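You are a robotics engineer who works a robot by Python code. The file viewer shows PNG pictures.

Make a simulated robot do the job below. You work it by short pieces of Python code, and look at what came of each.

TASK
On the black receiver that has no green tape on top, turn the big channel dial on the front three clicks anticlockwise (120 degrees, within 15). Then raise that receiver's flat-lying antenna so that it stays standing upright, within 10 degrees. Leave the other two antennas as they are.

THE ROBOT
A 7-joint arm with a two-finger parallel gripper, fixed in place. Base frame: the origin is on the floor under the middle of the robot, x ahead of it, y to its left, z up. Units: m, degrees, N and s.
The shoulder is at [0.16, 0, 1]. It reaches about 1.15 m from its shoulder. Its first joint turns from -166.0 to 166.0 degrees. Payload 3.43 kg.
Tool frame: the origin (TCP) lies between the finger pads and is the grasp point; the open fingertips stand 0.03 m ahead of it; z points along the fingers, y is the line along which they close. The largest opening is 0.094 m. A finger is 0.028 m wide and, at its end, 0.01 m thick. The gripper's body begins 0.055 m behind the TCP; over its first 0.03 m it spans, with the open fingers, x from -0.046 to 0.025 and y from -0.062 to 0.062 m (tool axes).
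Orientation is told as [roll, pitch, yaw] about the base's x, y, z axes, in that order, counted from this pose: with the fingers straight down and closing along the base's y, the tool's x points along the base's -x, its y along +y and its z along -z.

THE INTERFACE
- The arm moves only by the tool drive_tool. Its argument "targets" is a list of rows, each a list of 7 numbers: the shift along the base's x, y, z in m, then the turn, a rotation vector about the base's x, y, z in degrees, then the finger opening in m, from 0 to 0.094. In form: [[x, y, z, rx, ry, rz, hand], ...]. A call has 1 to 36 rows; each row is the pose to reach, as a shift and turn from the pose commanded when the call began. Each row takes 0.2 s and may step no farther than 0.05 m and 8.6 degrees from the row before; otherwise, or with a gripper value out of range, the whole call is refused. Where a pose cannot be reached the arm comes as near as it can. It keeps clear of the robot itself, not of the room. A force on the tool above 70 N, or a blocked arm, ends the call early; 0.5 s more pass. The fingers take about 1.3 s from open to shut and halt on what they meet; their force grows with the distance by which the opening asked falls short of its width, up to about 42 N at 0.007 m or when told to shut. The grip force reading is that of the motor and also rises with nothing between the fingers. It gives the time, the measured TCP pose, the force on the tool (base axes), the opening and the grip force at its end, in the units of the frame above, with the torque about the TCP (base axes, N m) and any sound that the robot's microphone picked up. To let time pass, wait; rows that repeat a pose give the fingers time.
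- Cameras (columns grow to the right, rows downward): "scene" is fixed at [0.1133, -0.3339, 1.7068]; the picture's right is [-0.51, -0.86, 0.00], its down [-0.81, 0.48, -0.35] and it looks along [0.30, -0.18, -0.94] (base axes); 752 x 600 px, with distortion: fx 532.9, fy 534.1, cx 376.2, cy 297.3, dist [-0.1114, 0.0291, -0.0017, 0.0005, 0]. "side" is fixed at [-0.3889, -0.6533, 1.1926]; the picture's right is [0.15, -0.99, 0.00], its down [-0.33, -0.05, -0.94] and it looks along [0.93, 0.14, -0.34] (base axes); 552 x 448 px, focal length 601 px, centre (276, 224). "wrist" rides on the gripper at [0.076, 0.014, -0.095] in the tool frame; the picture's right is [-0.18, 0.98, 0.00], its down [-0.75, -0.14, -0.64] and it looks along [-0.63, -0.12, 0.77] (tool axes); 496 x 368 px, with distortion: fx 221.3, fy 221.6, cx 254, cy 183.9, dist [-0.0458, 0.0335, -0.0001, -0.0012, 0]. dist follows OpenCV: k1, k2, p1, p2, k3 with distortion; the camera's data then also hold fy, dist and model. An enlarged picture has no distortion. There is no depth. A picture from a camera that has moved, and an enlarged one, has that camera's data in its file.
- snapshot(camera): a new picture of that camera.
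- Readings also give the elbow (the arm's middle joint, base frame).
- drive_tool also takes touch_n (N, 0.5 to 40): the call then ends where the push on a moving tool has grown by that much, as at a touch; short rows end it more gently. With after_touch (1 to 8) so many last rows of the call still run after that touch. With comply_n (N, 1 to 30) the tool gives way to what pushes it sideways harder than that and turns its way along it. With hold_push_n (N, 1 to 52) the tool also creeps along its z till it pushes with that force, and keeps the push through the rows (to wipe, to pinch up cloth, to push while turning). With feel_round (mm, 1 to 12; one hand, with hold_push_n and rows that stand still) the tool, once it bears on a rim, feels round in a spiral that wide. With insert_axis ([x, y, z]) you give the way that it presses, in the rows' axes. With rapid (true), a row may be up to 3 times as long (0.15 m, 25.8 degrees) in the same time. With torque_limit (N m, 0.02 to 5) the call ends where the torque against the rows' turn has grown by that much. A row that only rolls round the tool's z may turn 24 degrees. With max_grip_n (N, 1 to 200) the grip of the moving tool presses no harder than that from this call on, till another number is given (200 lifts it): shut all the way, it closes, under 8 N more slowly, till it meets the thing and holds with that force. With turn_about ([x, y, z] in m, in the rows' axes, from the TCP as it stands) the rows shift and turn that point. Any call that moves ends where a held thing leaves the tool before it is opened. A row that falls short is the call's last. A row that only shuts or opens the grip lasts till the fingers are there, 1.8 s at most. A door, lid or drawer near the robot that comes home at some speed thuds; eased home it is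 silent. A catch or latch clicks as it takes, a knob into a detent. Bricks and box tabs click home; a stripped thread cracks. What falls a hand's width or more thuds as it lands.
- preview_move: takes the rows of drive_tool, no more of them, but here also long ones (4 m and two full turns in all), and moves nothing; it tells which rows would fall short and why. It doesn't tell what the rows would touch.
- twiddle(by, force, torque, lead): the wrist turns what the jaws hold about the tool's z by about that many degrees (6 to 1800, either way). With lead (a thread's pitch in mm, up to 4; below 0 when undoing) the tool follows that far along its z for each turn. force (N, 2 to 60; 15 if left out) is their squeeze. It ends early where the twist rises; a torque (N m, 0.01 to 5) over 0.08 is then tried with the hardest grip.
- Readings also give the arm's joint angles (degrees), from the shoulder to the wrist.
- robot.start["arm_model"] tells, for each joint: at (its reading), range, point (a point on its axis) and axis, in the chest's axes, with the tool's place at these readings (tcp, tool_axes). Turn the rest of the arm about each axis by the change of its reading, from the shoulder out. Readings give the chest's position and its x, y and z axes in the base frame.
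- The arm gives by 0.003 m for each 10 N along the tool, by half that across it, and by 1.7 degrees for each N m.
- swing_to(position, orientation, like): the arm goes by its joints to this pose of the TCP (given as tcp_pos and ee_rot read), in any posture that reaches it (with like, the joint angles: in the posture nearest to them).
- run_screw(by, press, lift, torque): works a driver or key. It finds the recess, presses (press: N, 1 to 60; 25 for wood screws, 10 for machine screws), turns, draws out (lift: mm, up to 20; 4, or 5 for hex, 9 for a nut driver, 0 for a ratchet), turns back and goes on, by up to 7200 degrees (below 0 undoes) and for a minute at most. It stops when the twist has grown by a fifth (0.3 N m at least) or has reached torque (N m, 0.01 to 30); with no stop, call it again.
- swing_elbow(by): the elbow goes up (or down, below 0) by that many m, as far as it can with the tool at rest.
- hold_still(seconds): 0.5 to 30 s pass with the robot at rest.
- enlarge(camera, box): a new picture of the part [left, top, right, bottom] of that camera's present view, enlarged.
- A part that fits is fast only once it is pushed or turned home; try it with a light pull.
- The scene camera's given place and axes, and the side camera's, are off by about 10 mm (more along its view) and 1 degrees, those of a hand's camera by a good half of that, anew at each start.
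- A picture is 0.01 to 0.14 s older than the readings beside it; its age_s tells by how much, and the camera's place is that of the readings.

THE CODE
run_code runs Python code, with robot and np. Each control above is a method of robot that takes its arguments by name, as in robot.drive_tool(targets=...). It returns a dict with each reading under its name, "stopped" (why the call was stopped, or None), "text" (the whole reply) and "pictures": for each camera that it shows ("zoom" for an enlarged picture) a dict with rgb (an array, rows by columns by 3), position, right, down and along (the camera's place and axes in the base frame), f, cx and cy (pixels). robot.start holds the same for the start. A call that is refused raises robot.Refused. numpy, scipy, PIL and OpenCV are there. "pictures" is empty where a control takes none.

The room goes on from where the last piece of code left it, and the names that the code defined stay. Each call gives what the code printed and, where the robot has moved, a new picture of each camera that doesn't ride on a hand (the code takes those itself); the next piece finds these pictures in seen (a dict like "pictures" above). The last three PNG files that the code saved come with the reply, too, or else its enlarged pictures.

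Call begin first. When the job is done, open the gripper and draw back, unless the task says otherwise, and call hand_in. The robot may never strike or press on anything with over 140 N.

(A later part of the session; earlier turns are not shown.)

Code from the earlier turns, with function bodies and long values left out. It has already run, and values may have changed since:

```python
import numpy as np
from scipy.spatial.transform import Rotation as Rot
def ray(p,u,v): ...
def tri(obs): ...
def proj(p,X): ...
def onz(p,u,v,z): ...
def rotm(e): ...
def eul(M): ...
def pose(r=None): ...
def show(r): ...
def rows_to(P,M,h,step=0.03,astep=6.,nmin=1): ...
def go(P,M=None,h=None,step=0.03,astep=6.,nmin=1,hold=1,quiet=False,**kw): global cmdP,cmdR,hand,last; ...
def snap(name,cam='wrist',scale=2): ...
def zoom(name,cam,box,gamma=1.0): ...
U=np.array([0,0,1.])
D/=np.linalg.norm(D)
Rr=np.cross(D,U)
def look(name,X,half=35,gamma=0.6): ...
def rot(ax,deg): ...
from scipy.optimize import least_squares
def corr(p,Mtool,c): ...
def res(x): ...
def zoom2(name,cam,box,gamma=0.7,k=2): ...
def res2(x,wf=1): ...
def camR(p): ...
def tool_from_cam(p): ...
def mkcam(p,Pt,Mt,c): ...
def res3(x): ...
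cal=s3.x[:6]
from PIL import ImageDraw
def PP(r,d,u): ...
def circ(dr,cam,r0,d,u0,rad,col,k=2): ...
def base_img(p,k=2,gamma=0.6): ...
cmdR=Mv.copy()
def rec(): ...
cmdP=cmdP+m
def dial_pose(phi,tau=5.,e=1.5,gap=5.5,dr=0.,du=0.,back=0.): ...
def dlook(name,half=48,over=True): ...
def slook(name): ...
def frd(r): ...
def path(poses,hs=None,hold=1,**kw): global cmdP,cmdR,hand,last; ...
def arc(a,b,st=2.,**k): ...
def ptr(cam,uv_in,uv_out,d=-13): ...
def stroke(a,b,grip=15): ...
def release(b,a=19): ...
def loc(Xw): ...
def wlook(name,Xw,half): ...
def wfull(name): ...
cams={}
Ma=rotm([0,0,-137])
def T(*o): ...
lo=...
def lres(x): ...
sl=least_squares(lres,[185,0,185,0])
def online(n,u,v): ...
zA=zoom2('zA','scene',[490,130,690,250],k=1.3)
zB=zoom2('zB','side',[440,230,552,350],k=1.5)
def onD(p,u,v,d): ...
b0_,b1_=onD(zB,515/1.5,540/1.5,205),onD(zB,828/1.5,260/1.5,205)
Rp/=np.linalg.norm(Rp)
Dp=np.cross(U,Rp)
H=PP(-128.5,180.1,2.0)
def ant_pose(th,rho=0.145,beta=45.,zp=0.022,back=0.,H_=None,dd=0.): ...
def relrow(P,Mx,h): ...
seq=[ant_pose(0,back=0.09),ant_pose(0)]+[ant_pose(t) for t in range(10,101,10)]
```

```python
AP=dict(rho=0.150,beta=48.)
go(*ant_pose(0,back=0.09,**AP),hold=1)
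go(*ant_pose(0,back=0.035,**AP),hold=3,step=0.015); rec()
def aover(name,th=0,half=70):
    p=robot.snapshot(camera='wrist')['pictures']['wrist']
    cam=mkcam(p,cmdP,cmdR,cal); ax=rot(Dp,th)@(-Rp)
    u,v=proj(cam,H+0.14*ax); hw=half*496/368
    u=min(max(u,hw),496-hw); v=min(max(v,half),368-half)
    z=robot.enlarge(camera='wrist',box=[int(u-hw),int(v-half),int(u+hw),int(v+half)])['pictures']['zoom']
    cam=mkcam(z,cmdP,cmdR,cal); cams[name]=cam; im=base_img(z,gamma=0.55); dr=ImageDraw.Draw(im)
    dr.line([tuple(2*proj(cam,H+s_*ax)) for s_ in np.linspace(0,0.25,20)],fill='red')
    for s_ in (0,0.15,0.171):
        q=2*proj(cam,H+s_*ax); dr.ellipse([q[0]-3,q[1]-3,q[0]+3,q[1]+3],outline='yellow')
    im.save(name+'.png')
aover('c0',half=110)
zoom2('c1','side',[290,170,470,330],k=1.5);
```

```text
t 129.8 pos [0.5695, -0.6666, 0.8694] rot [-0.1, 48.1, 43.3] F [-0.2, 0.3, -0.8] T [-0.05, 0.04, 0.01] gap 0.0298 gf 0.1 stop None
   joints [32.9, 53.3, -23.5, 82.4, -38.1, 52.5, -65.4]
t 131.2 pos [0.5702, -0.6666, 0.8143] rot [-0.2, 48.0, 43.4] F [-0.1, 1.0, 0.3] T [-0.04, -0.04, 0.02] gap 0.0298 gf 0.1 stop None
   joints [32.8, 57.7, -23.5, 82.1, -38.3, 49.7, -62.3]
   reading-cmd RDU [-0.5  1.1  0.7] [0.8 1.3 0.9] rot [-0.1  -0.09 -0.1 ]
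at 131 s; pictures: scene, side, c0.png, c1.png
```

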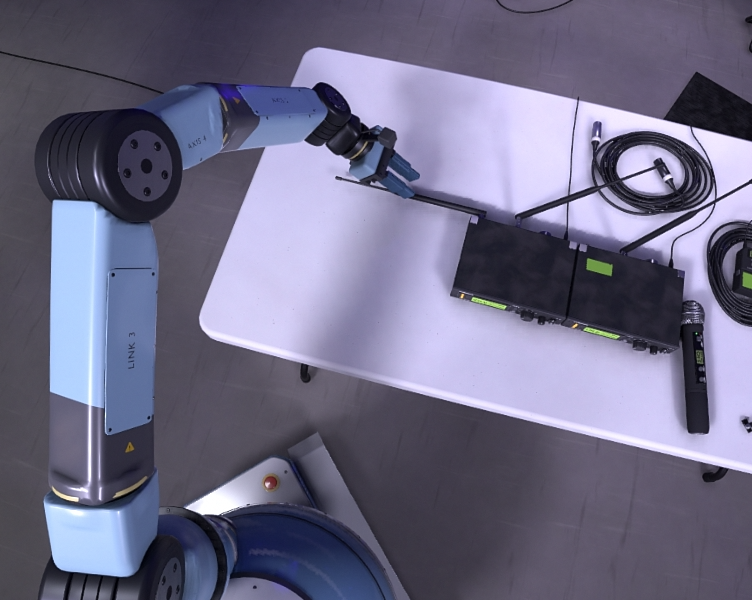

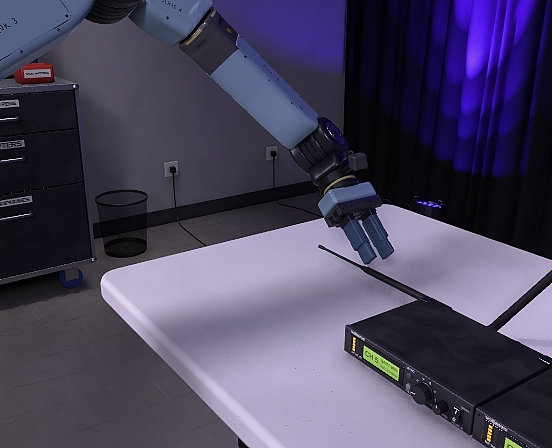

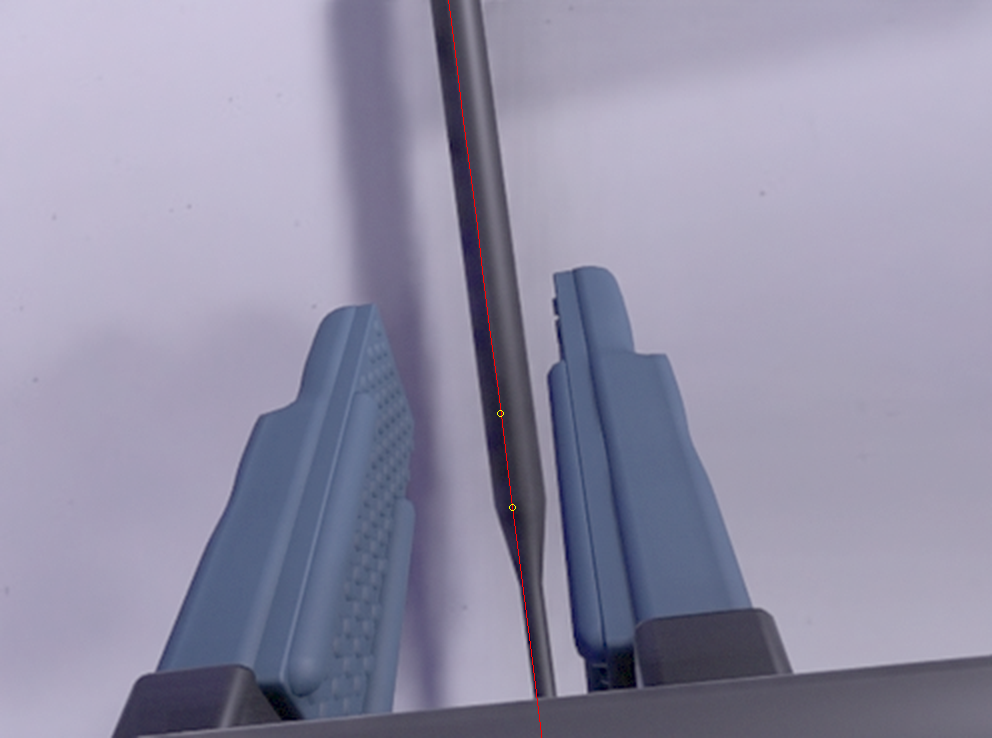

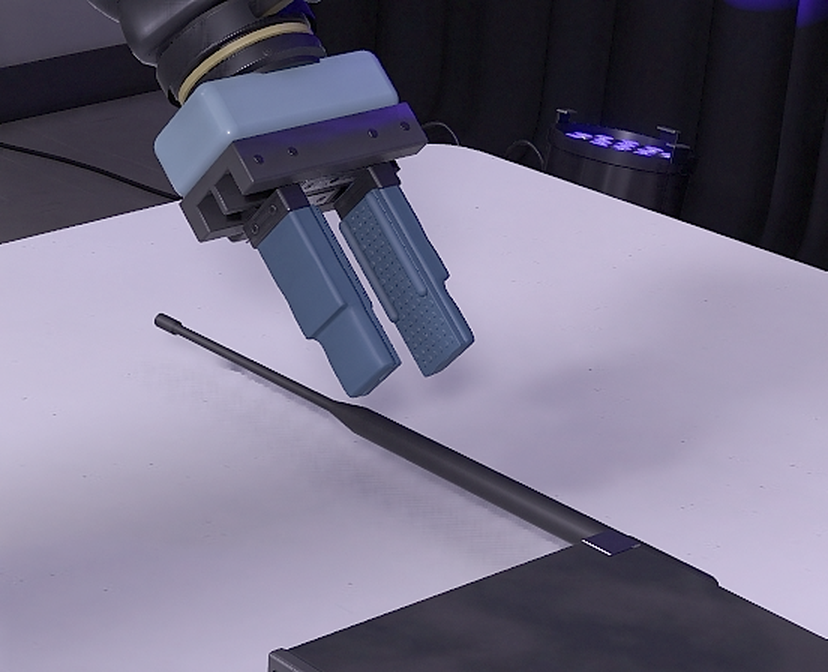

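```python
H=H-0.0014*Dp-0.0005*U
r=go(*ant_pose(0,**AP),hold=3,step=0.004,touch_n=3.0); frd(r); rec()
aover('c2',half=70)
zoom2('c3','side',[310,200,440,315],k=1.5);
```

```text
t 133.8 pos [0.5678, -0.6644, 0.7776] rot [-0.2, 48.0, 43.4] F [0.3, -1.0, -0.4] T [-0.02, 0.0, 0.0] gap 0.0298 gf 0.0 stop None
   joints [32.8, 60.7, -23.7, 81.9, -38.5, 47.8, -60.1]
   F RDU [ 0.5  0.9 -0.4] T RDU [ 0.015 -0.014  0.   ]
   reading-cmd RDU [-0.3 -0.7 -0.5] [ 0.9  0.  -1.2] rot [-0.1  -0.09 -0.1 ]
at 134 s; pictures: scene, side, c2.png, c3.png
```

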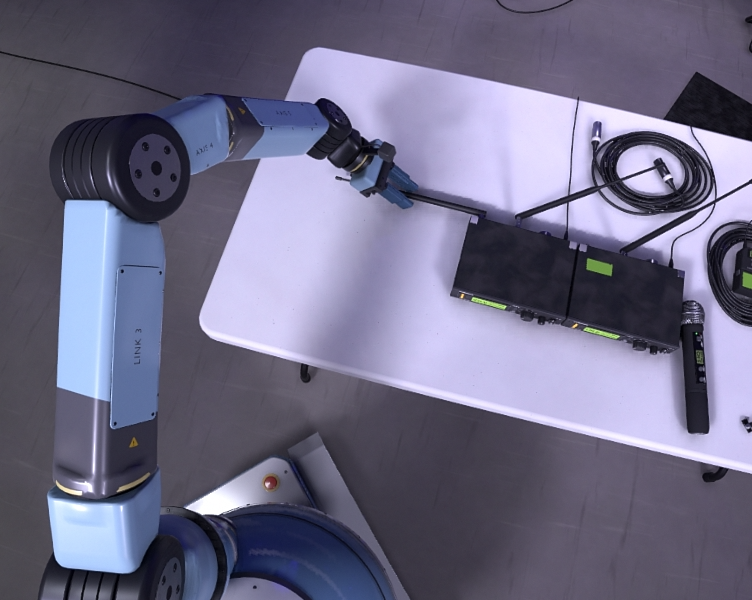

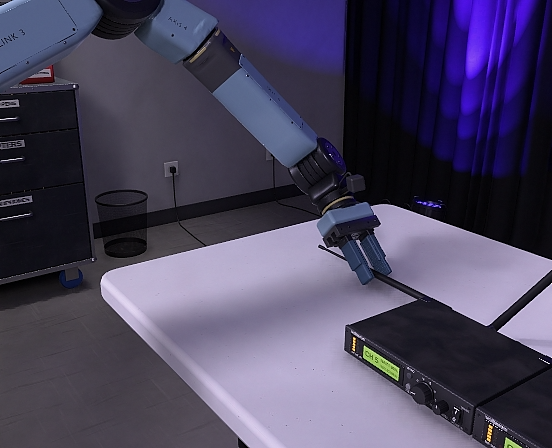

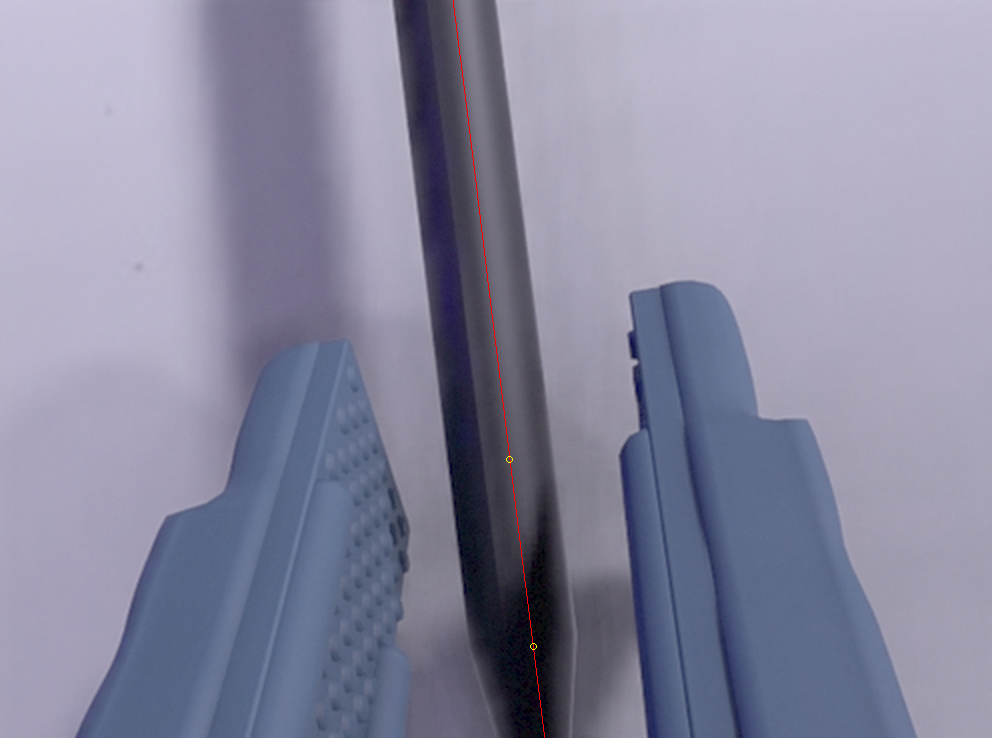

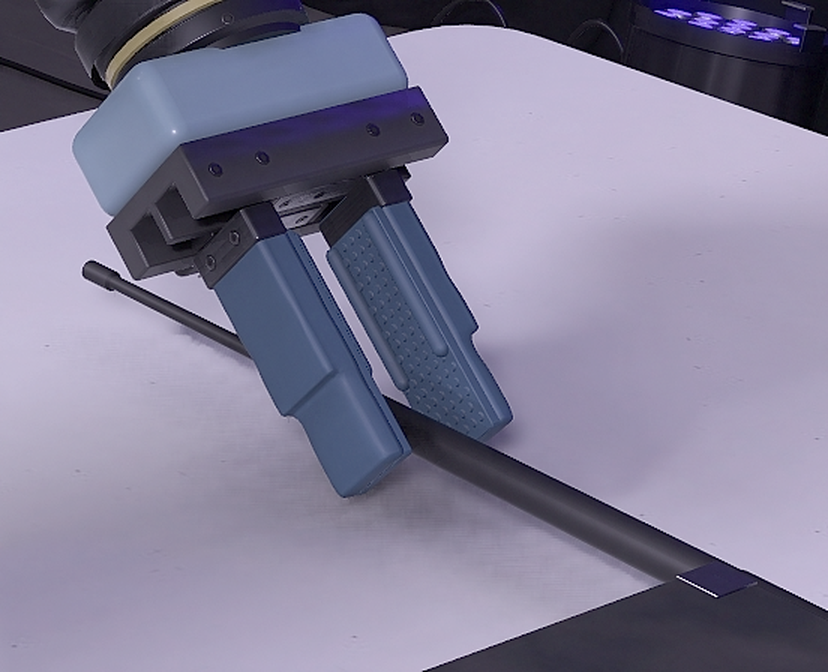

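```python
H=H+0.0008*Dp
r=path([ant_pose(0,**AP)],hold=1)
r=path([ant_pose(0,**AP)],hs=[0.0],hold=5,max_grip_n=10)
def aarc(a,b,st=1.5,**k):
    n=int(np.ceil(abs(b-a)/st)); return [ant_pose(a+(b-a)*(i+1)/n,**AP,**k) for i in range(n)]
def fa_(r,th):
    F=np.array(r['wrist_force']);Q=rot(Dp,th); f=np.array([F@(Q@-Rp),F@(Q@U),F@Dp]); print('   th',th,'F radial/tangent/D',f.round(1)); return f
th=0
if np.linalg.norm(r['wrist_force'])<6:
    for t in (3,8,15):
        r=path(aarc(th,t,1.0),hold=2); th=t; f=fa_(r,th)
        if r['stopped'] or np.linalg.norm(f)>7: break
aover('c4',th,half=70)
zoom2('c5','side',[310,170,480,330],k=1.5);
```

```text
t 134.5 pos [0.5694, -0.6641, 0.7792] rot [-0.2, 48.0, 43.4] F [0.5, -0.3, -0.3] T [-0.01, -0.01, 0.01] gap 0.0298 gf 0.0 stop None
   joints [32.8, 60.7, -23.6, 81.8, -38.4, 47.9, -60.2]
   F RDU [-0.2  0.6 -0.3] T RDU [0.014 0.    0.01 ]
t 137.3 pos [0.5691, -0.6665, 0.7788] rot [-0.2, 48.1, 43.6] F [0.3, -2.0, 3.7] T [-0.01, 0.01, 0.02] gap 0.0122 gf 9.5 stop None
   joints [32.8, 60.7, -23.6, 81.7, -38.5, 48.0, -60.3]
   F RDU [1.1 1.7 3.7] T RDU [ 0.    -0.014  0.02 ]
t 138.4 pos [0.5681, -0.6657, 0.7864] rot [0.2, 45.0, 43.8] F [1.5, -2.2, 0.3] T [-0.03, 0.04, -0.03] gap 0.0121 gf 9.1 stop None
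   joints [34.5, 58.9, -21.7, 82.0, -37.1, 47.6, -62.8]
   F RDU [0.4 2.6 0.3] T RDU [-0.005 -0.05  -0.03 ]
   th 3 F radial/tangent/D [-0.4  0.3  2.6]
t 139.9 pos [0.5663, -0.6685, 0.8002] rot [-0.1, 40.0, 43.7] F [3.3, 0.5, -1.0] T [0.03, -0.06, -0.04] gap 0.0121 gf 9.2 stop None
   joints [37.5, 56.2, -18.7, 82.4, -34.7, 47.0, -66.7]
   F RDU [-2.8  1.9 -1. ] T RDU [ 0.019  0.064 -0.04 ]
   th 8 F radial/tangent/D [ 2.6 -1.4  1.9]
t 141.8 pos [0.5621, -0.6723, 0.8205] rot [-0.1, 32.8, 43.8] F [2.2, 2.6, -0.2] T [0.11, -0.1, -0.03] gap 0.0121 gf 8.8 stop None
   joints [42.6, 52.8, -13.6, 82.2, -30.5, 47.2, -73.1]
   F RDU [-3.4 -0.4 -0.2] T RDU [-0.012  0.148 -0.03 ]
   th 15 F radial/tangent/D [ 3.2 -1.1 -0.4]
at 142 s; pictures: scene, side, c4.png, c5.png
```

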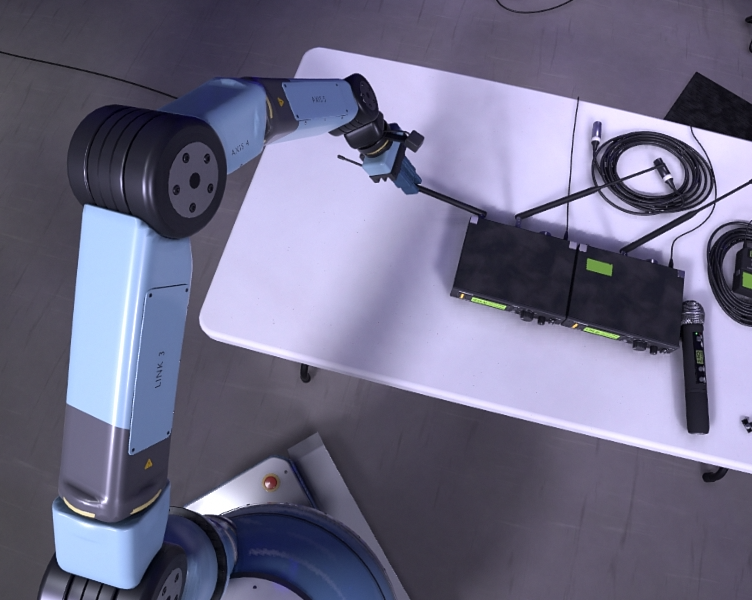

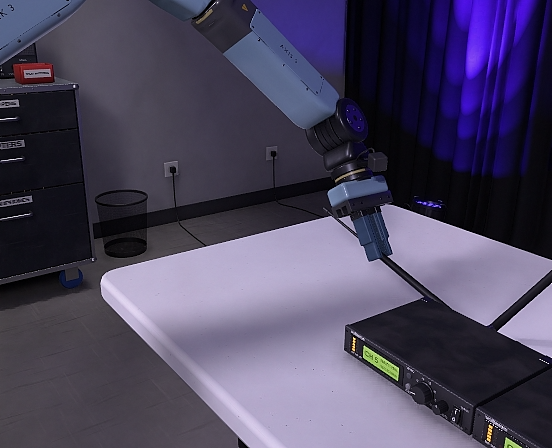

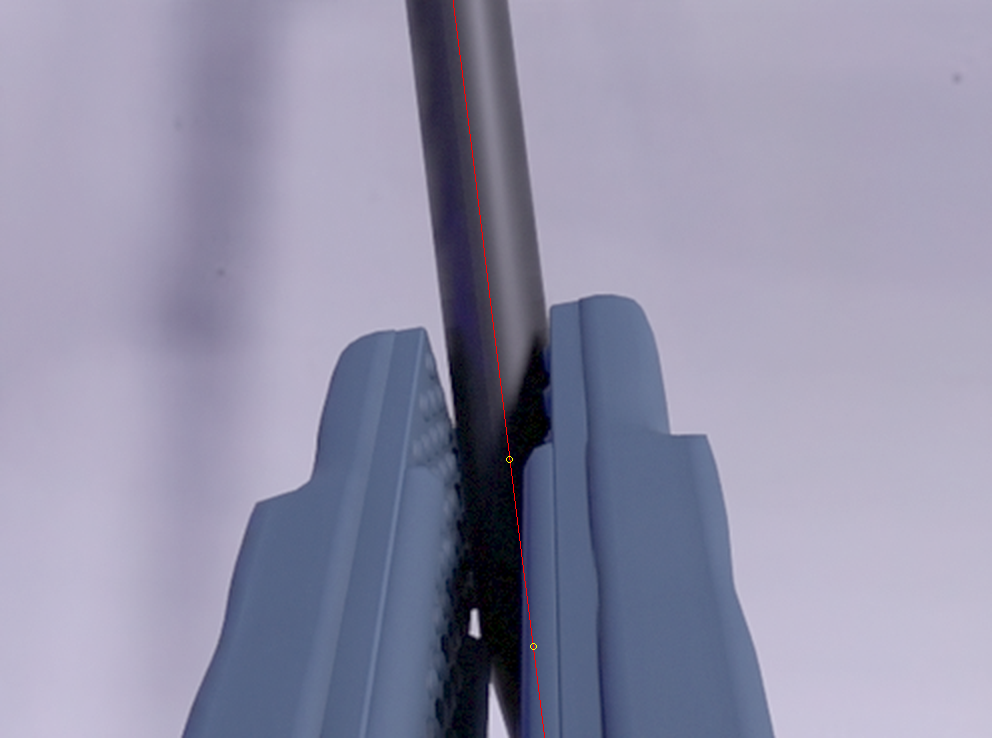

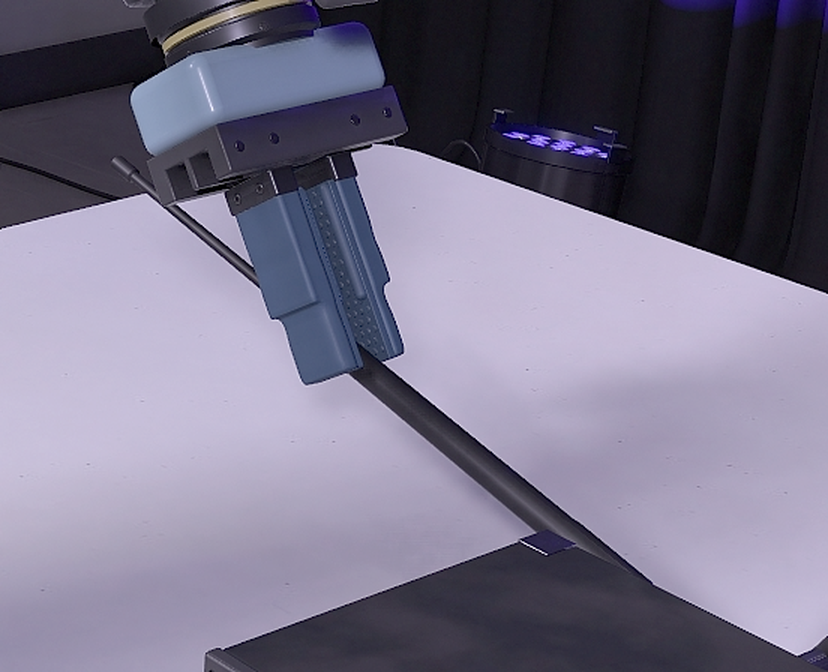

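```python
def adapt(f,th):
    global H
    Q=rot(Dp,th)
    H=H+(Q@-Rp)*np.clip(f[0]/8000,-0.0008,0.0008)+Dp*np.clip(f[2]/8000,-0.0008,0.0008)
for t in (22,30,37,45,52,60):
    adapt(f,th)
    r=path(aarc(th,t,1.5),hold=2); th=t; f=fa_(r,th)
    if r['stopped'] or np.linalg.norm(f)>8: break
print(loc(H))
aover('c6',th,half=120)
zoom2('c7','side',[350,110,552,330],k=1.5);
```

```text
t 143.3 pos [0.5558, -0.6772, 0.8381] rot [0.1, 25.8, 43.7] F [-1.2, 3.1, -0.3] T [0.0, -0.01, -0.02] gap 0.0121 gf 9.0 stop None
   joints [47.9, 50.5, -8.6, 81.4, -25.9, 48.3, -79.5]
   F RDU [-1.2 -3.1 -0.3] T RDU [ 0.007  0.007 -0.02 ]
   th 22 F radial/tangent/D [ 1.1 -0.8 -3.1]
t 145.0 pos [0.5479, -0.6848, 0.8592] rot [-0.1, 18.0, 43.7] F [0.1, -1.5, -1.6] T [0.07, -0.09, 0.01] gap 0.0121 gf 9.5 stop None
   joints [54.3, 48.5, -2.9, 80.1, -20.4, 49.9, -86.8]
   F RDU [ 1.   1.2 -1.6] T RDU [0.01  0.114 0.01 ]
   th 30 F radial/tangent/D [-1.6 -0.9  1.2]
t 146.5 pos [0.5382, -0.6944, 0.8752] rot [0.1, 10.8, 43.8] F [0.2, 0.7, -0.1] T [0.06, -0.07, 0.03] gap 0.0121 gf 9.2 stop None
   joints [60.0, 47.8, 2.1, 78.1, -15.2, 52.8, -93.3]
   F RDU [-0.6 -0.4 -0.1] T RDU [0.004 0.092 0.03 ]
   th 37 F radial/tangent/D [ 0.4 -0.5 -0.4]
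t 148.2 pos [0.5261, -0.7054, 0.8905] rot [0.0, 2.9, 43.8] F [-1.1, 3.1, -0.4] T [0.04, -0.05, 0.01] gap 0.0121 gf 8.5 stop None
   joints [65.9, 48.0, 7.1, 75.3, -9.6, 56.5, -99.8]
   F RDU [-1.3 -3.  -0.4] T RDU [0.005 0.064 0.01 ]
   th 45 F radial/tangent/D [ 0.7 -1.2 -3. ]
t 149.7 pos [0.5148, -0.7175, 0.9041] rot [0.1, -4.2, 43.8] F [1.3, 0.0, -0.4] T [0.11, -0.06, 0.0] gap 0.0121 gf 9.1 stop None
   joints [70.7, 49.0, 10.9, 72.0, -4.9, 60.9, -104.8]
   F RDU [-1.   0.9 -0.4] T RDU [-0.04   0.119  0.   ]
   th 52 F radial/tangent/D [ 0.3 -1.   0.9]
t 151.4 pos [0.4994, -0.7314, 0.9149] rot [0.1, -12.1, 43.7] F [0.2, 4.0, 2.5] T [0.12, -0.04, 0.11] gap 0.0121 gf 9.2 stop None
   joints [75.7, 50.9, 14.7, 67.7, 0.0, 66.4, -109.6]
   F RDU [-2.9 -2.8  2.5] T RDU [-0.06   0.111  0.11 ]
   th 60 F radial/tangent/D [ 3.6 -1.3 -2.8]
[-128.9  178.9    1.7]
at 151 s; pictures: scene, side, c6.png, c7.png
```

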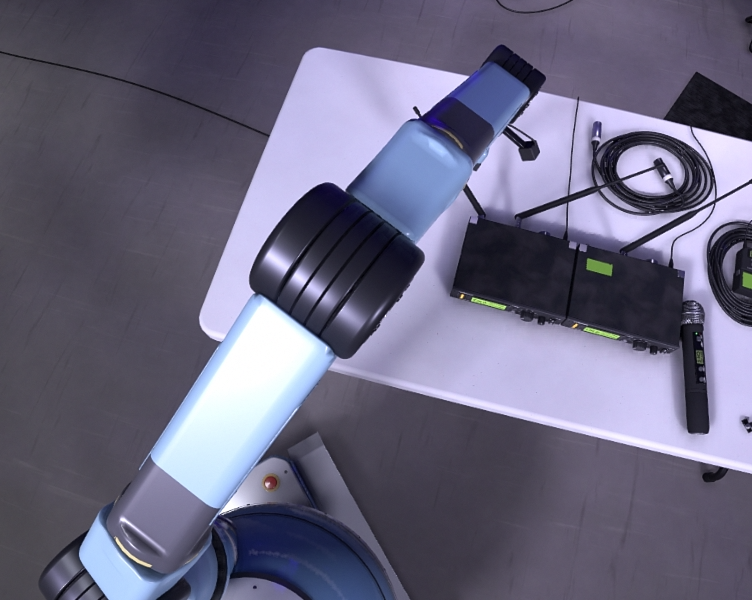

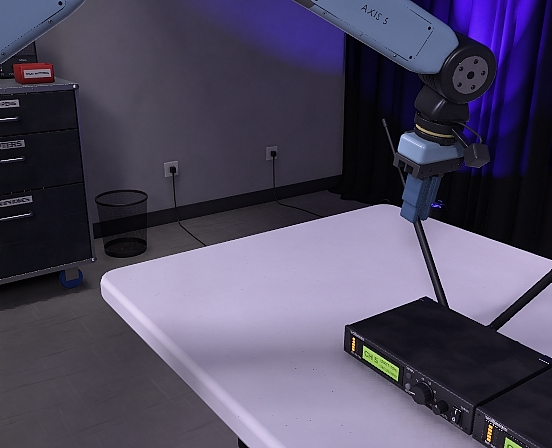

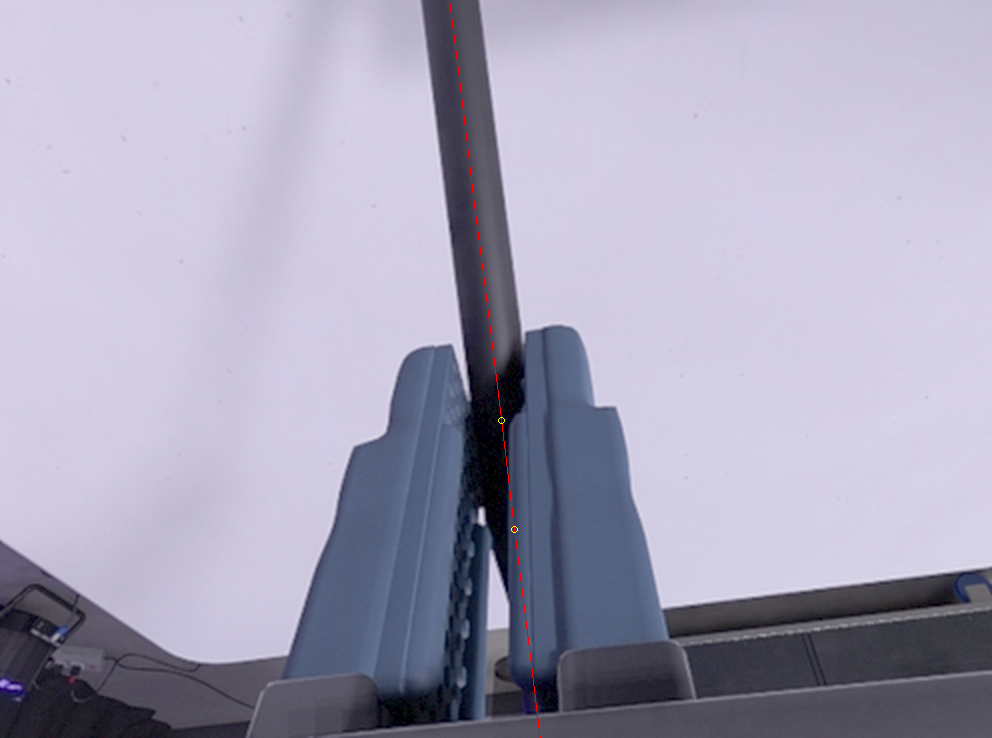

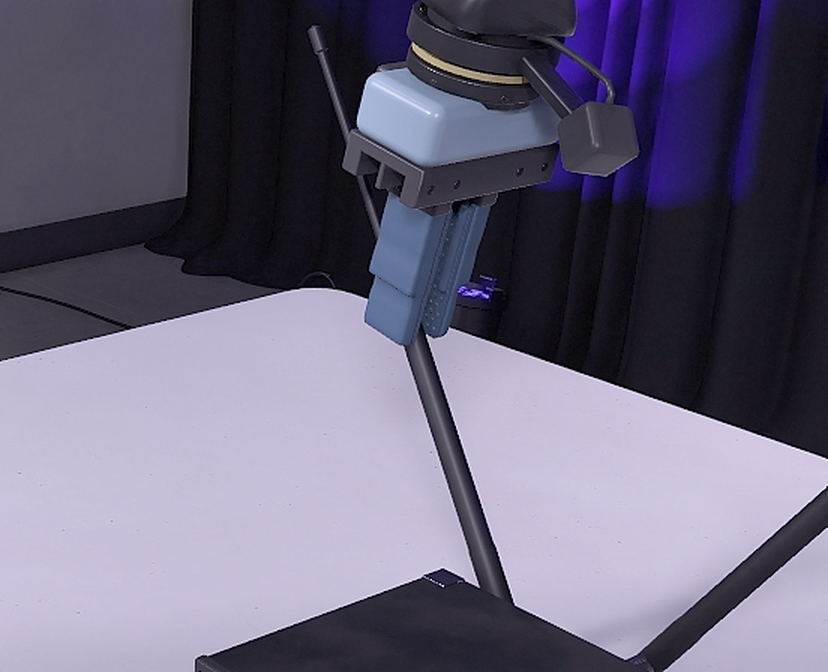

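```python
for t in (67,74,80):
    adapt(f,th)
    r=path(aarc(th,t,1.5),hold=2); th=t; f=fa_(r,th)
    if r['stopped'] or np.linalg.norm(f)>8: break
print(loc(H))
Bb=PP(-55.5,196.5,3); Bd=np.sin(np.radians(33.7))*Rp+np.cos(np.radians(33.7))*U
for t in (80,90,92):
    P_,M_=ant_pose(t,**AP); cc=P_+M_@np.array([0.078,0.015,-0.102]); v=cc-Bb; print(t,'camera centre to B axis',np.linalg.norm(v-(v@Bd)*Bd), v@Bd)
zoom2('c8','scene',[450,70,700,260],k=1.3)
zoom2('c9','side',[380,80,552,330],k=1.5);
```

```text
t 152.9 pos [0.4855, -0.7439, 0.9226] rot [-0.2, -19.2, 43.8] F [2.3, -1.2, 0.5] T [0.06, -0.05, 0.02] gap 0.0121 gf 9.3 stop None
   joints [79.5, 53.2, 17.7, 63.7, 4.0, 71.5, -113.1]
   F RDU [-0.9  2.4  0.5] T RDU [-0.01   0.077  0.02 ]
   th 67 F radial/tangent/D [ 0.8 -0.6  2.5]
t 154.4 pos [0.4704, -0.7563, 0.9288] rot [0.0, -26.4, 43.9] F [-2.0, 3.6, 1.4] T [0.09, -0.07, 0.03] gap 0.0121 gf 9.0 stop None
   joints [82.6, 56.5, 20.2, 58.2, 7.5, 78.0, -115.7]
   F RDU [-1.  -4.   1.4] T RDU [-0.018  0.113  0.03 ]
   th 74 F radial/tangent/D [ 1.6 -0.6 -4. ]
t 155.7 pos [0.459, -0.7682, 0.9298] rot [-0.1, -32.2, 43.8] F [-0.8, 1.7, 0.4] T [0.14, -0.09, 0.03] gap 0.0121 gf 9.0 stop None
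   joints [84.7, 59.5, 22.1, 53.6, 10.3, 83.0, -116.9]
   F RDU [-0.6 -1.8  0.4] T RDU [-0.041  0.161  0.03 ]
   th 80 F radial/tangent/D [ 0.5 -0.5 -1.8]
[-129.3  178.4    2.3]
80 camera centre to B axis 0.09611073736811392 0.1931285554502647
90 camera centre to B axis 0.058961013657648914 0.194658626356436
92 camera centre to B axis 0.052267624889399567 0.19410093220867886
at 156 s; pictures: scene, side, c8.png, c9.png
```

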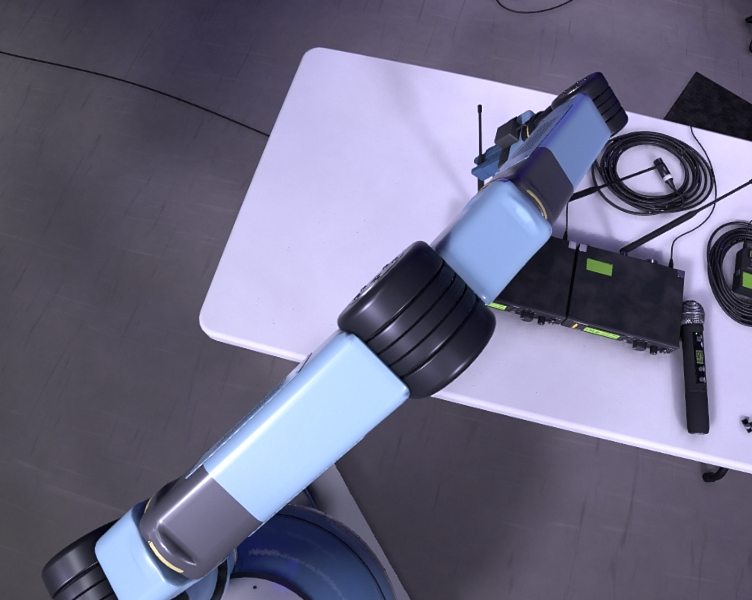

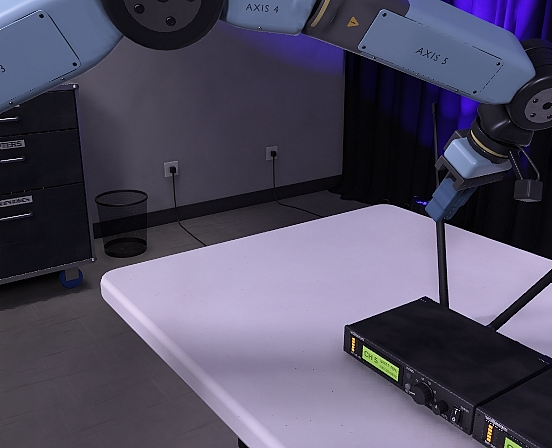

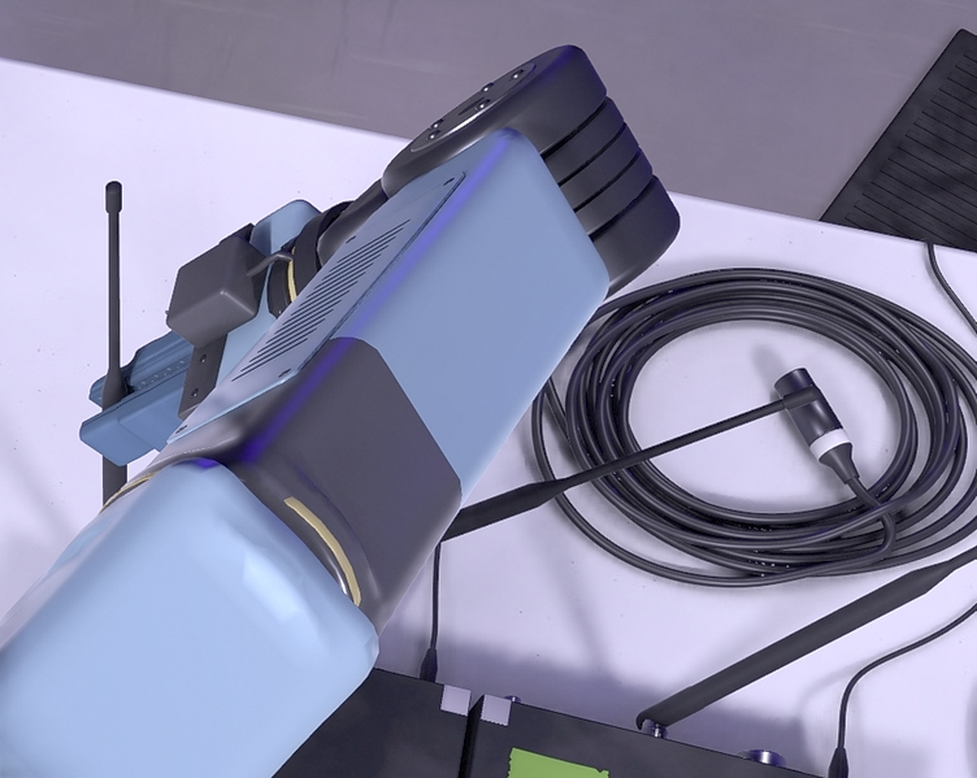

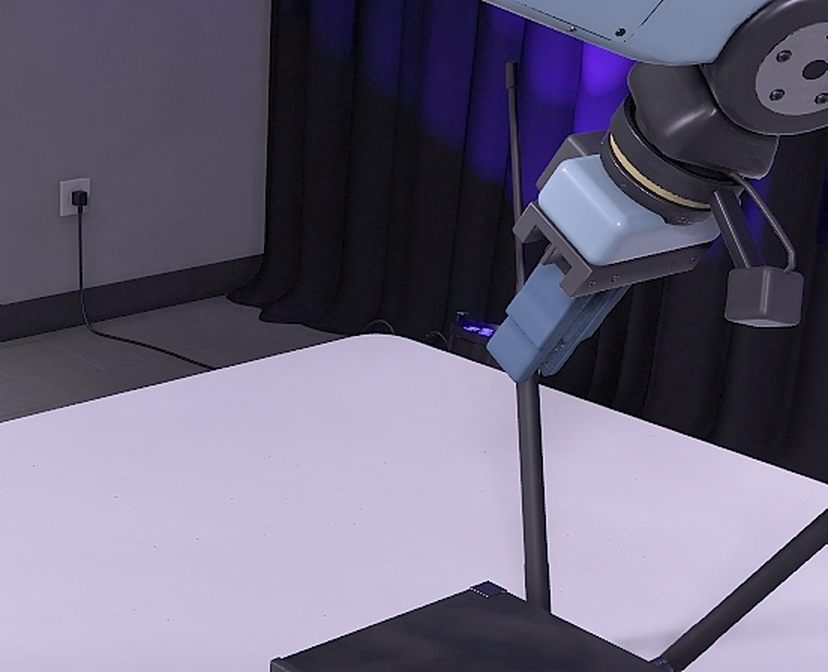

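```python
for t in (84,87,90.3):
    adapt(f,th)
    r=path(aarc(th,t,1.0),hold=2); th=t; f=fa_(r,th)
    if r['stopped'] or np.linalg.norm(f)>8: break
print(r['elbow'])
zC=zoom2('c10','side',[380,80,552,330],k=1.5);
```

```text
t 157.0 pos [0.4515, -0.7757, 0.932] rot [0.0, -36.0, 43.9] F [0.0, 0.6, 3.9] T [0.05, 0.0, 0.06] gap 0.0121 gf 8.7 stop None
   joints [85.7, 61.8, 23.1, 49.9, 11.8, 86.8, -117.6]
   F RDU [-0.4 -0.4  3.9] T RDU [-0.037  0.034  0.06 ]
   th 84 F radial/tangent/D [ 3.9 -0.  -0.4]
t 158.1 pos [0.4436, -0.7829, 0.9315] rot [0.1, -39.0, 43.7] F [1.7, -2.1, -0.9] T [0.06, 0.0, -0.02] gap 0.0121 gf 8.9 stop None
   joints [86.5, 63.8, 24.0, 46.8, 13.2, 89.9, -117.8]
   F RDU [ 0.2  2.7 -0.9] T RDU [-0.044  0.041 -0.02 ]
   th 87 F radial/tangent/D [-0.9  0.2  2.7]
t 159.4 pos [0.4364, -0.7899, 0.93] rot [0.3, -42.4, 43.7] F [-1.7, 1.5, -0.5] T [0.02, -0.12, 0.02] gap 0.0121 gf 9.4 stop None
   joints [87.0, 66.3, 25.0, 42.8, 14.5, 93.5, -117.7]
   F RDU [ 0.2 -2.3 -0.5] T RDU [0.067 0.101 0.02 ]
   th 90.3 F radial/tangent/D [-0.5  0.2 -2.3]
[0.2039, -0.4689, 1.1666]
at 159 s; pictures: scene, side, c10.png
```

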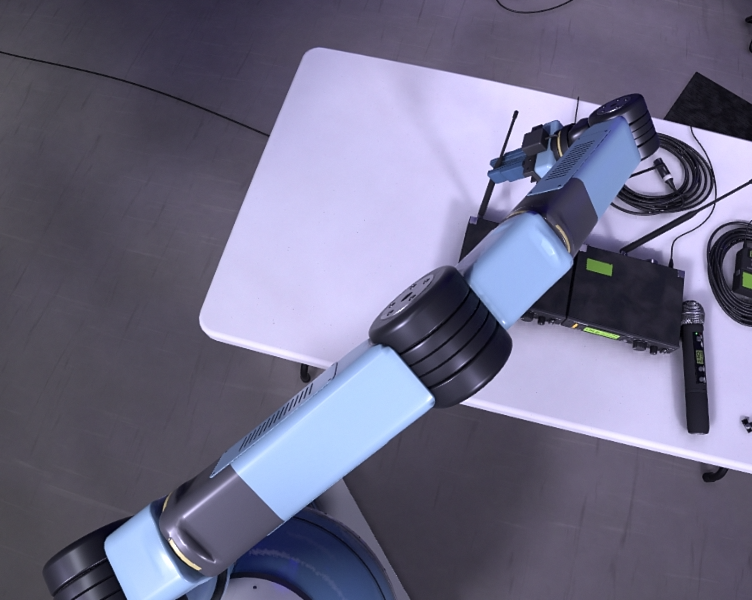

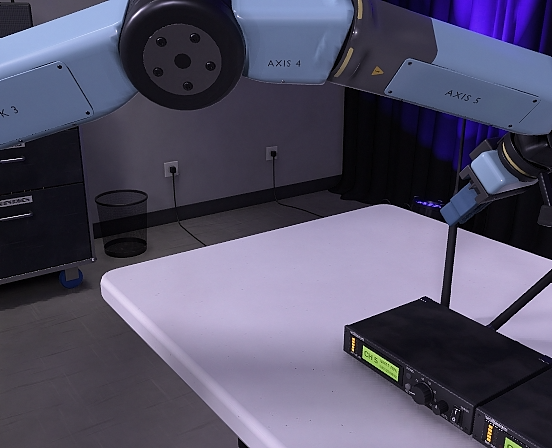

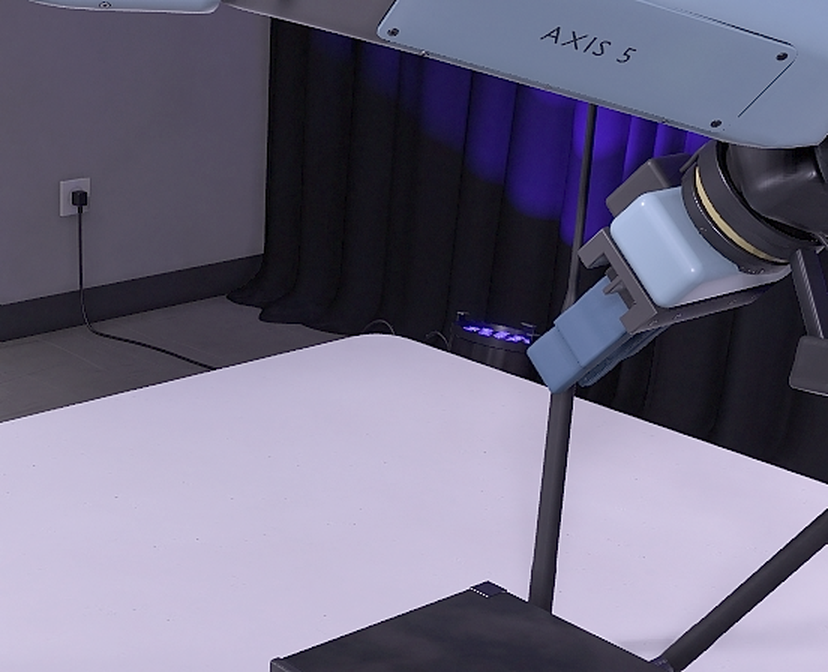

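```python
a_,b_=onD(zC,541/1.5,605/1.5,187),onD(zC,591/1.5,106/1.5,187); print('side',a_,b_,np.degrees(np.arctan2(*(b_-a_)[[0,2]])))
a_,b_=onD(seen['scene'],481,216,187),onD(seen['scene'],516,111,187); print('scene',a_,b_,np.degrees(np.arctan2(*(b_-a_)[[0,2]])))
r=path([(cmdP,cmdR)],hs=[0.04],hold=4)
h=robot.hold_still(seconds=1.0); show(h)
P1=cmdP-0.05*cmdR[:,2]+0.01*Rp; P2=P1-0.13*Dp+0.02*U
print(robot.preview_move(targets=[relrow(P1,cmdR,0.04),relrow(P2,cmdR,0.04)])['text'])
zC=zoom2('c11','side',[380,80,552,330],k=1.5);
```

```text
side [-135.7  187.     7.1] [-137.4  187.   288.6] -0.346009382202751
scene [-133.6  187.     1.5] [-138.5  187.   316.8] -0.8903479897210896
t 161.4 pos [0.4368, -0.7899, 0.9303] rot [0.1, -42.3, 43.6] F [0.2, 0.0, 0.2] T [0.0, -0.03, 0.0] gap 0.0399 gf 0.1 stop None
   joints [87.0, 66.3, 24.9, 42.7, 14.5, 93.6, -117.6]
   F RDU [-0.1  0.1  0.2] T RDU [0.02  0.022 0.   ]
t 162.4 pos [0.4368, -0.7899, 0.9303] rot [0.1, -42.3, 43.6] F [-0.2, 0.4, 0.3] T [0.04, -0.01, 0.01] gap 0.0399 gf 0.0 stop None
   joints [87.0, 66.3, 24.9, 42.7, 14.5, 93.6, -117.6]
every row is in reach
at 162 s; pictures: scene, side, c11.png
```

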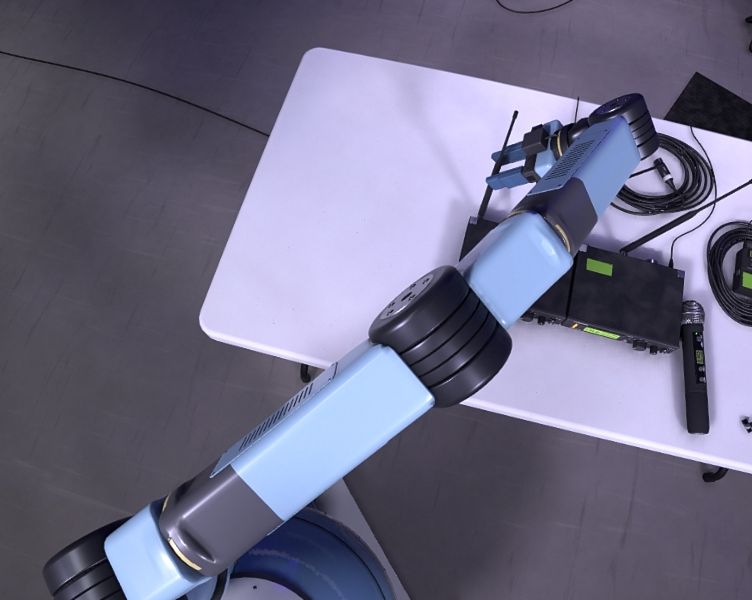

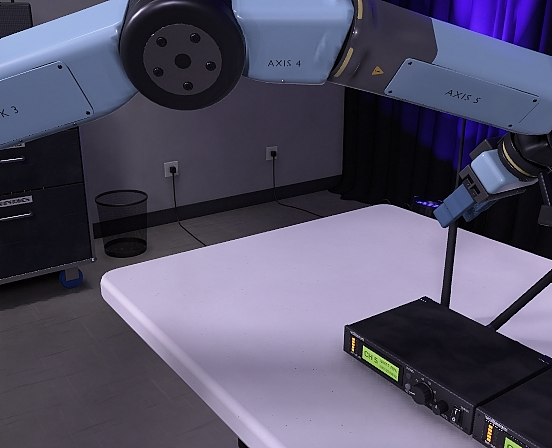

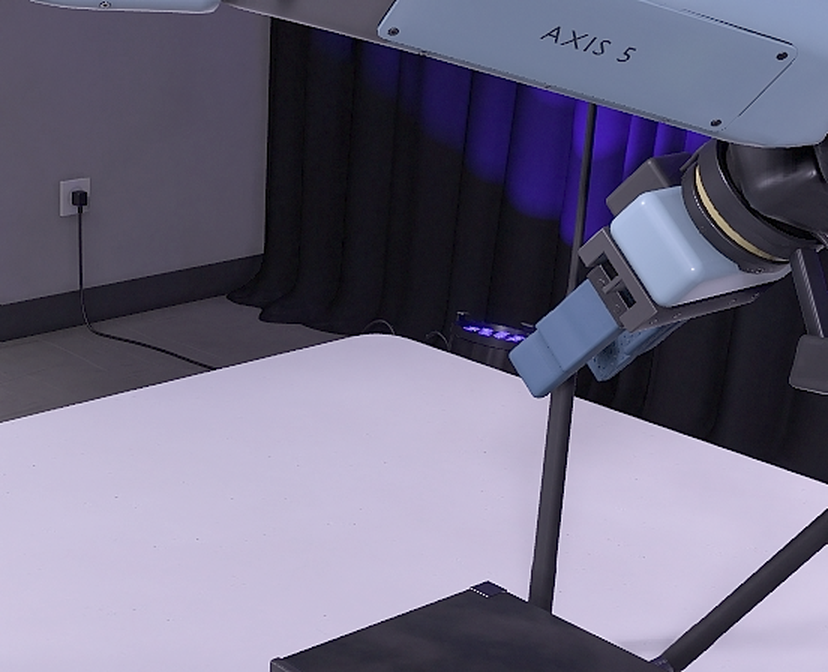

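```python
P1=cmdP-0.056*cmdR[:,2]-0.004*Dp
r=go(P1,cmdR,step=0.005,hold=2,touch_n=3.0); print(r['elbow'])
zoom2('c12','scene',[450,70,700,260],k=1.3);
```

```text
t 165.4 pos [0.4076, -0.8136, 0.9719] rot [0.2, -42.3, 43.7] F [0.7, 0.6, -0.3] T [0.02, -0.03, -0.01] gap 0.0399 gf 0.2 stop None
   joints [86.8, 69.0, 24.7, 30.8, 14.3, 102.8, -116.2]
[0.2034, -0.4763, 1.1429]
at 165 s; pictures: scene, side, c12.png
```

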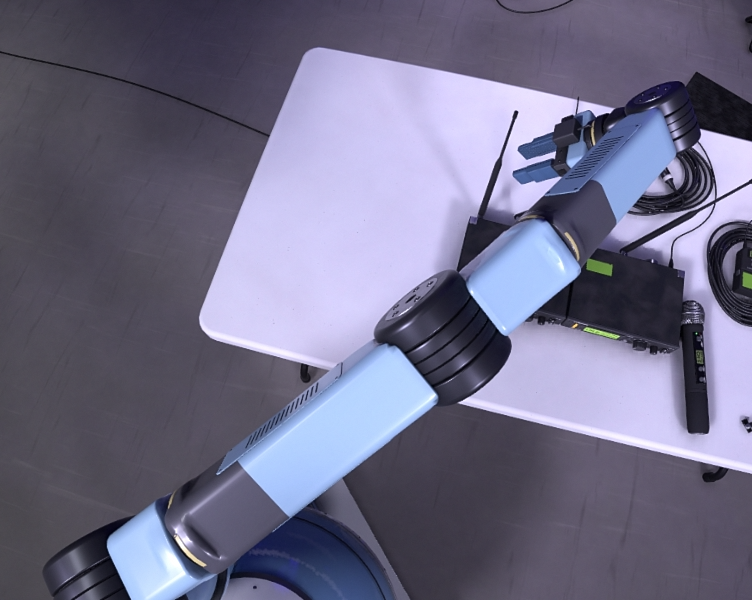

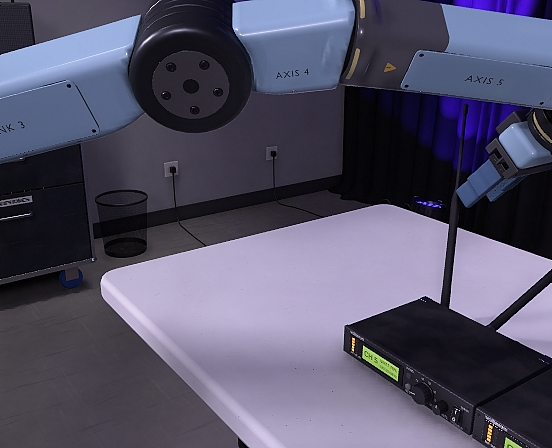

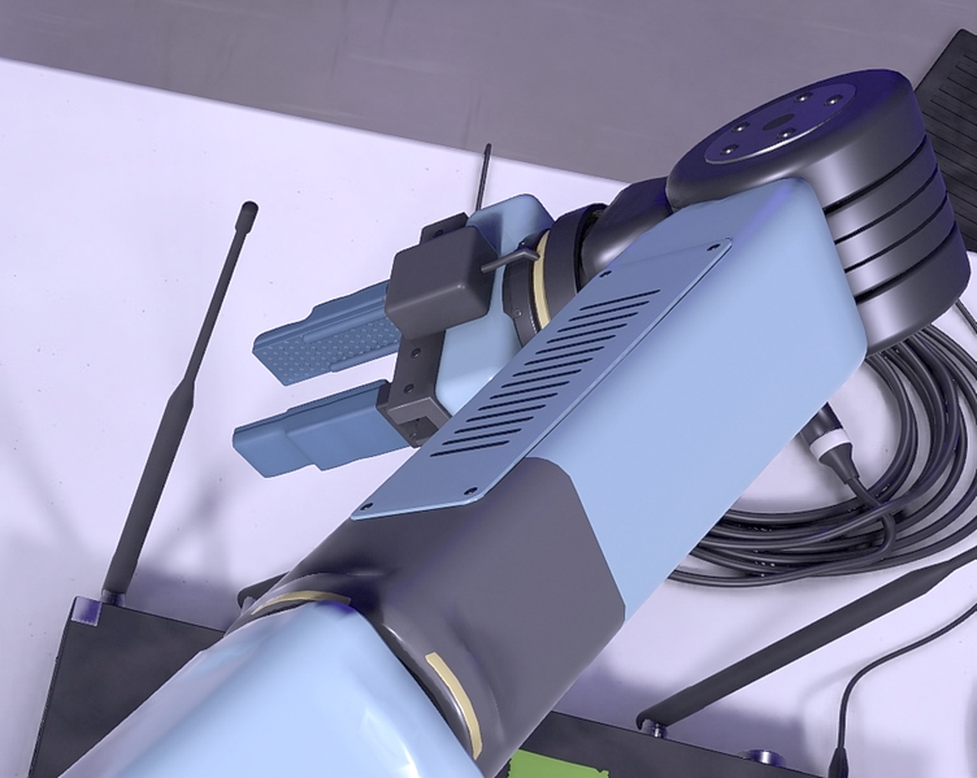

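```python
r=go(cmdP-0.06*Dp+0.015*U,cmdR,step=0.01,hold=0,touch_n=4.0)
if not r['stopped']:
    go(cmdP-0.14*Dp+0.03*U,cmdR,step=0.025)
    go(PP(-130,-120,230),rotm([0,0,10]),h=0.094,step=0.025)
    go(np.array([0.48,-0.27,1.04]),rotm([0,0,0]),h=0.094,hold=2)
    h=robot.hold_still(seconds=8); show(h)
    e1=zoom2('e1','scene',[440,90,752,360],k=1.3,gamma=0.8)
    e2=zoom2('e2','side',[330,85,552,448],k=1.8,gamma=0.7)
    e3=zoom2('e3','side',[390,360,482,435],k=1.4,gamma=0.7)
```

```text
t 168.3 pos [0.3686, -0.7698, 0.9872] rot [0.2, -42.3, 43.6] F [0.3, 0.1, -0.3] T [-0.03, 0.0, 0.0] gap 0.0399 gf 0.0 stop None
   joints [93.2, 58.3, 25.3, 52.1, 14.9, 94.5, -120.5]
t 170.0 pos [0.2689, -0.6671, 1.0171] rot [0.1, -42.3, 43.6] F [0.4, 0.7, -0.4] T [0.0, 0.03, 0.0] gap 0.0399 gf 0.0 stop None
   joints [105.0, 43.0, 26.1, 78.9, 16.0, 87.5, -129.4]
t 172.3 pos [0.245, -0.5606, 0.9925] rot [-0.1, -0.1, 9.8] F [-0.6, -1.1, 0.9] T [-0.01, -0.03, -0.02] gap 0.0938 gf 0.0 stop None
   joints [89.0, 19.4, 9.1, 111.8, -3.8, 49.0, -87.8]
t 175.3 pos [0.4805, -0.2687, 1.0409] rot [-0.1, 0.3, 0.2] F [0.1, -0.3, -0.6] T [0.01, 0.01, -0.02] gap 0.0938 gf 0.0 stop None
   joints [60.9, 1.1, 21.3, 128.7, -0.9, 50.3, -39.3]
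t 183.3 pos [0.4804, -0.269, 1.0409] rot [0.0, 0.2, 0.2] F [0.1, -0.5, -0.1] T [-0.01, -0.01, -0.01] gap 0.0938 gf 0.0 stop None
   joints [61.0, 1.2, 21.2, 128.7, -0.8, 50.3, -39.4]
at 183 s; pictures: scene, side, e1.png, e2.png, e3.png
```

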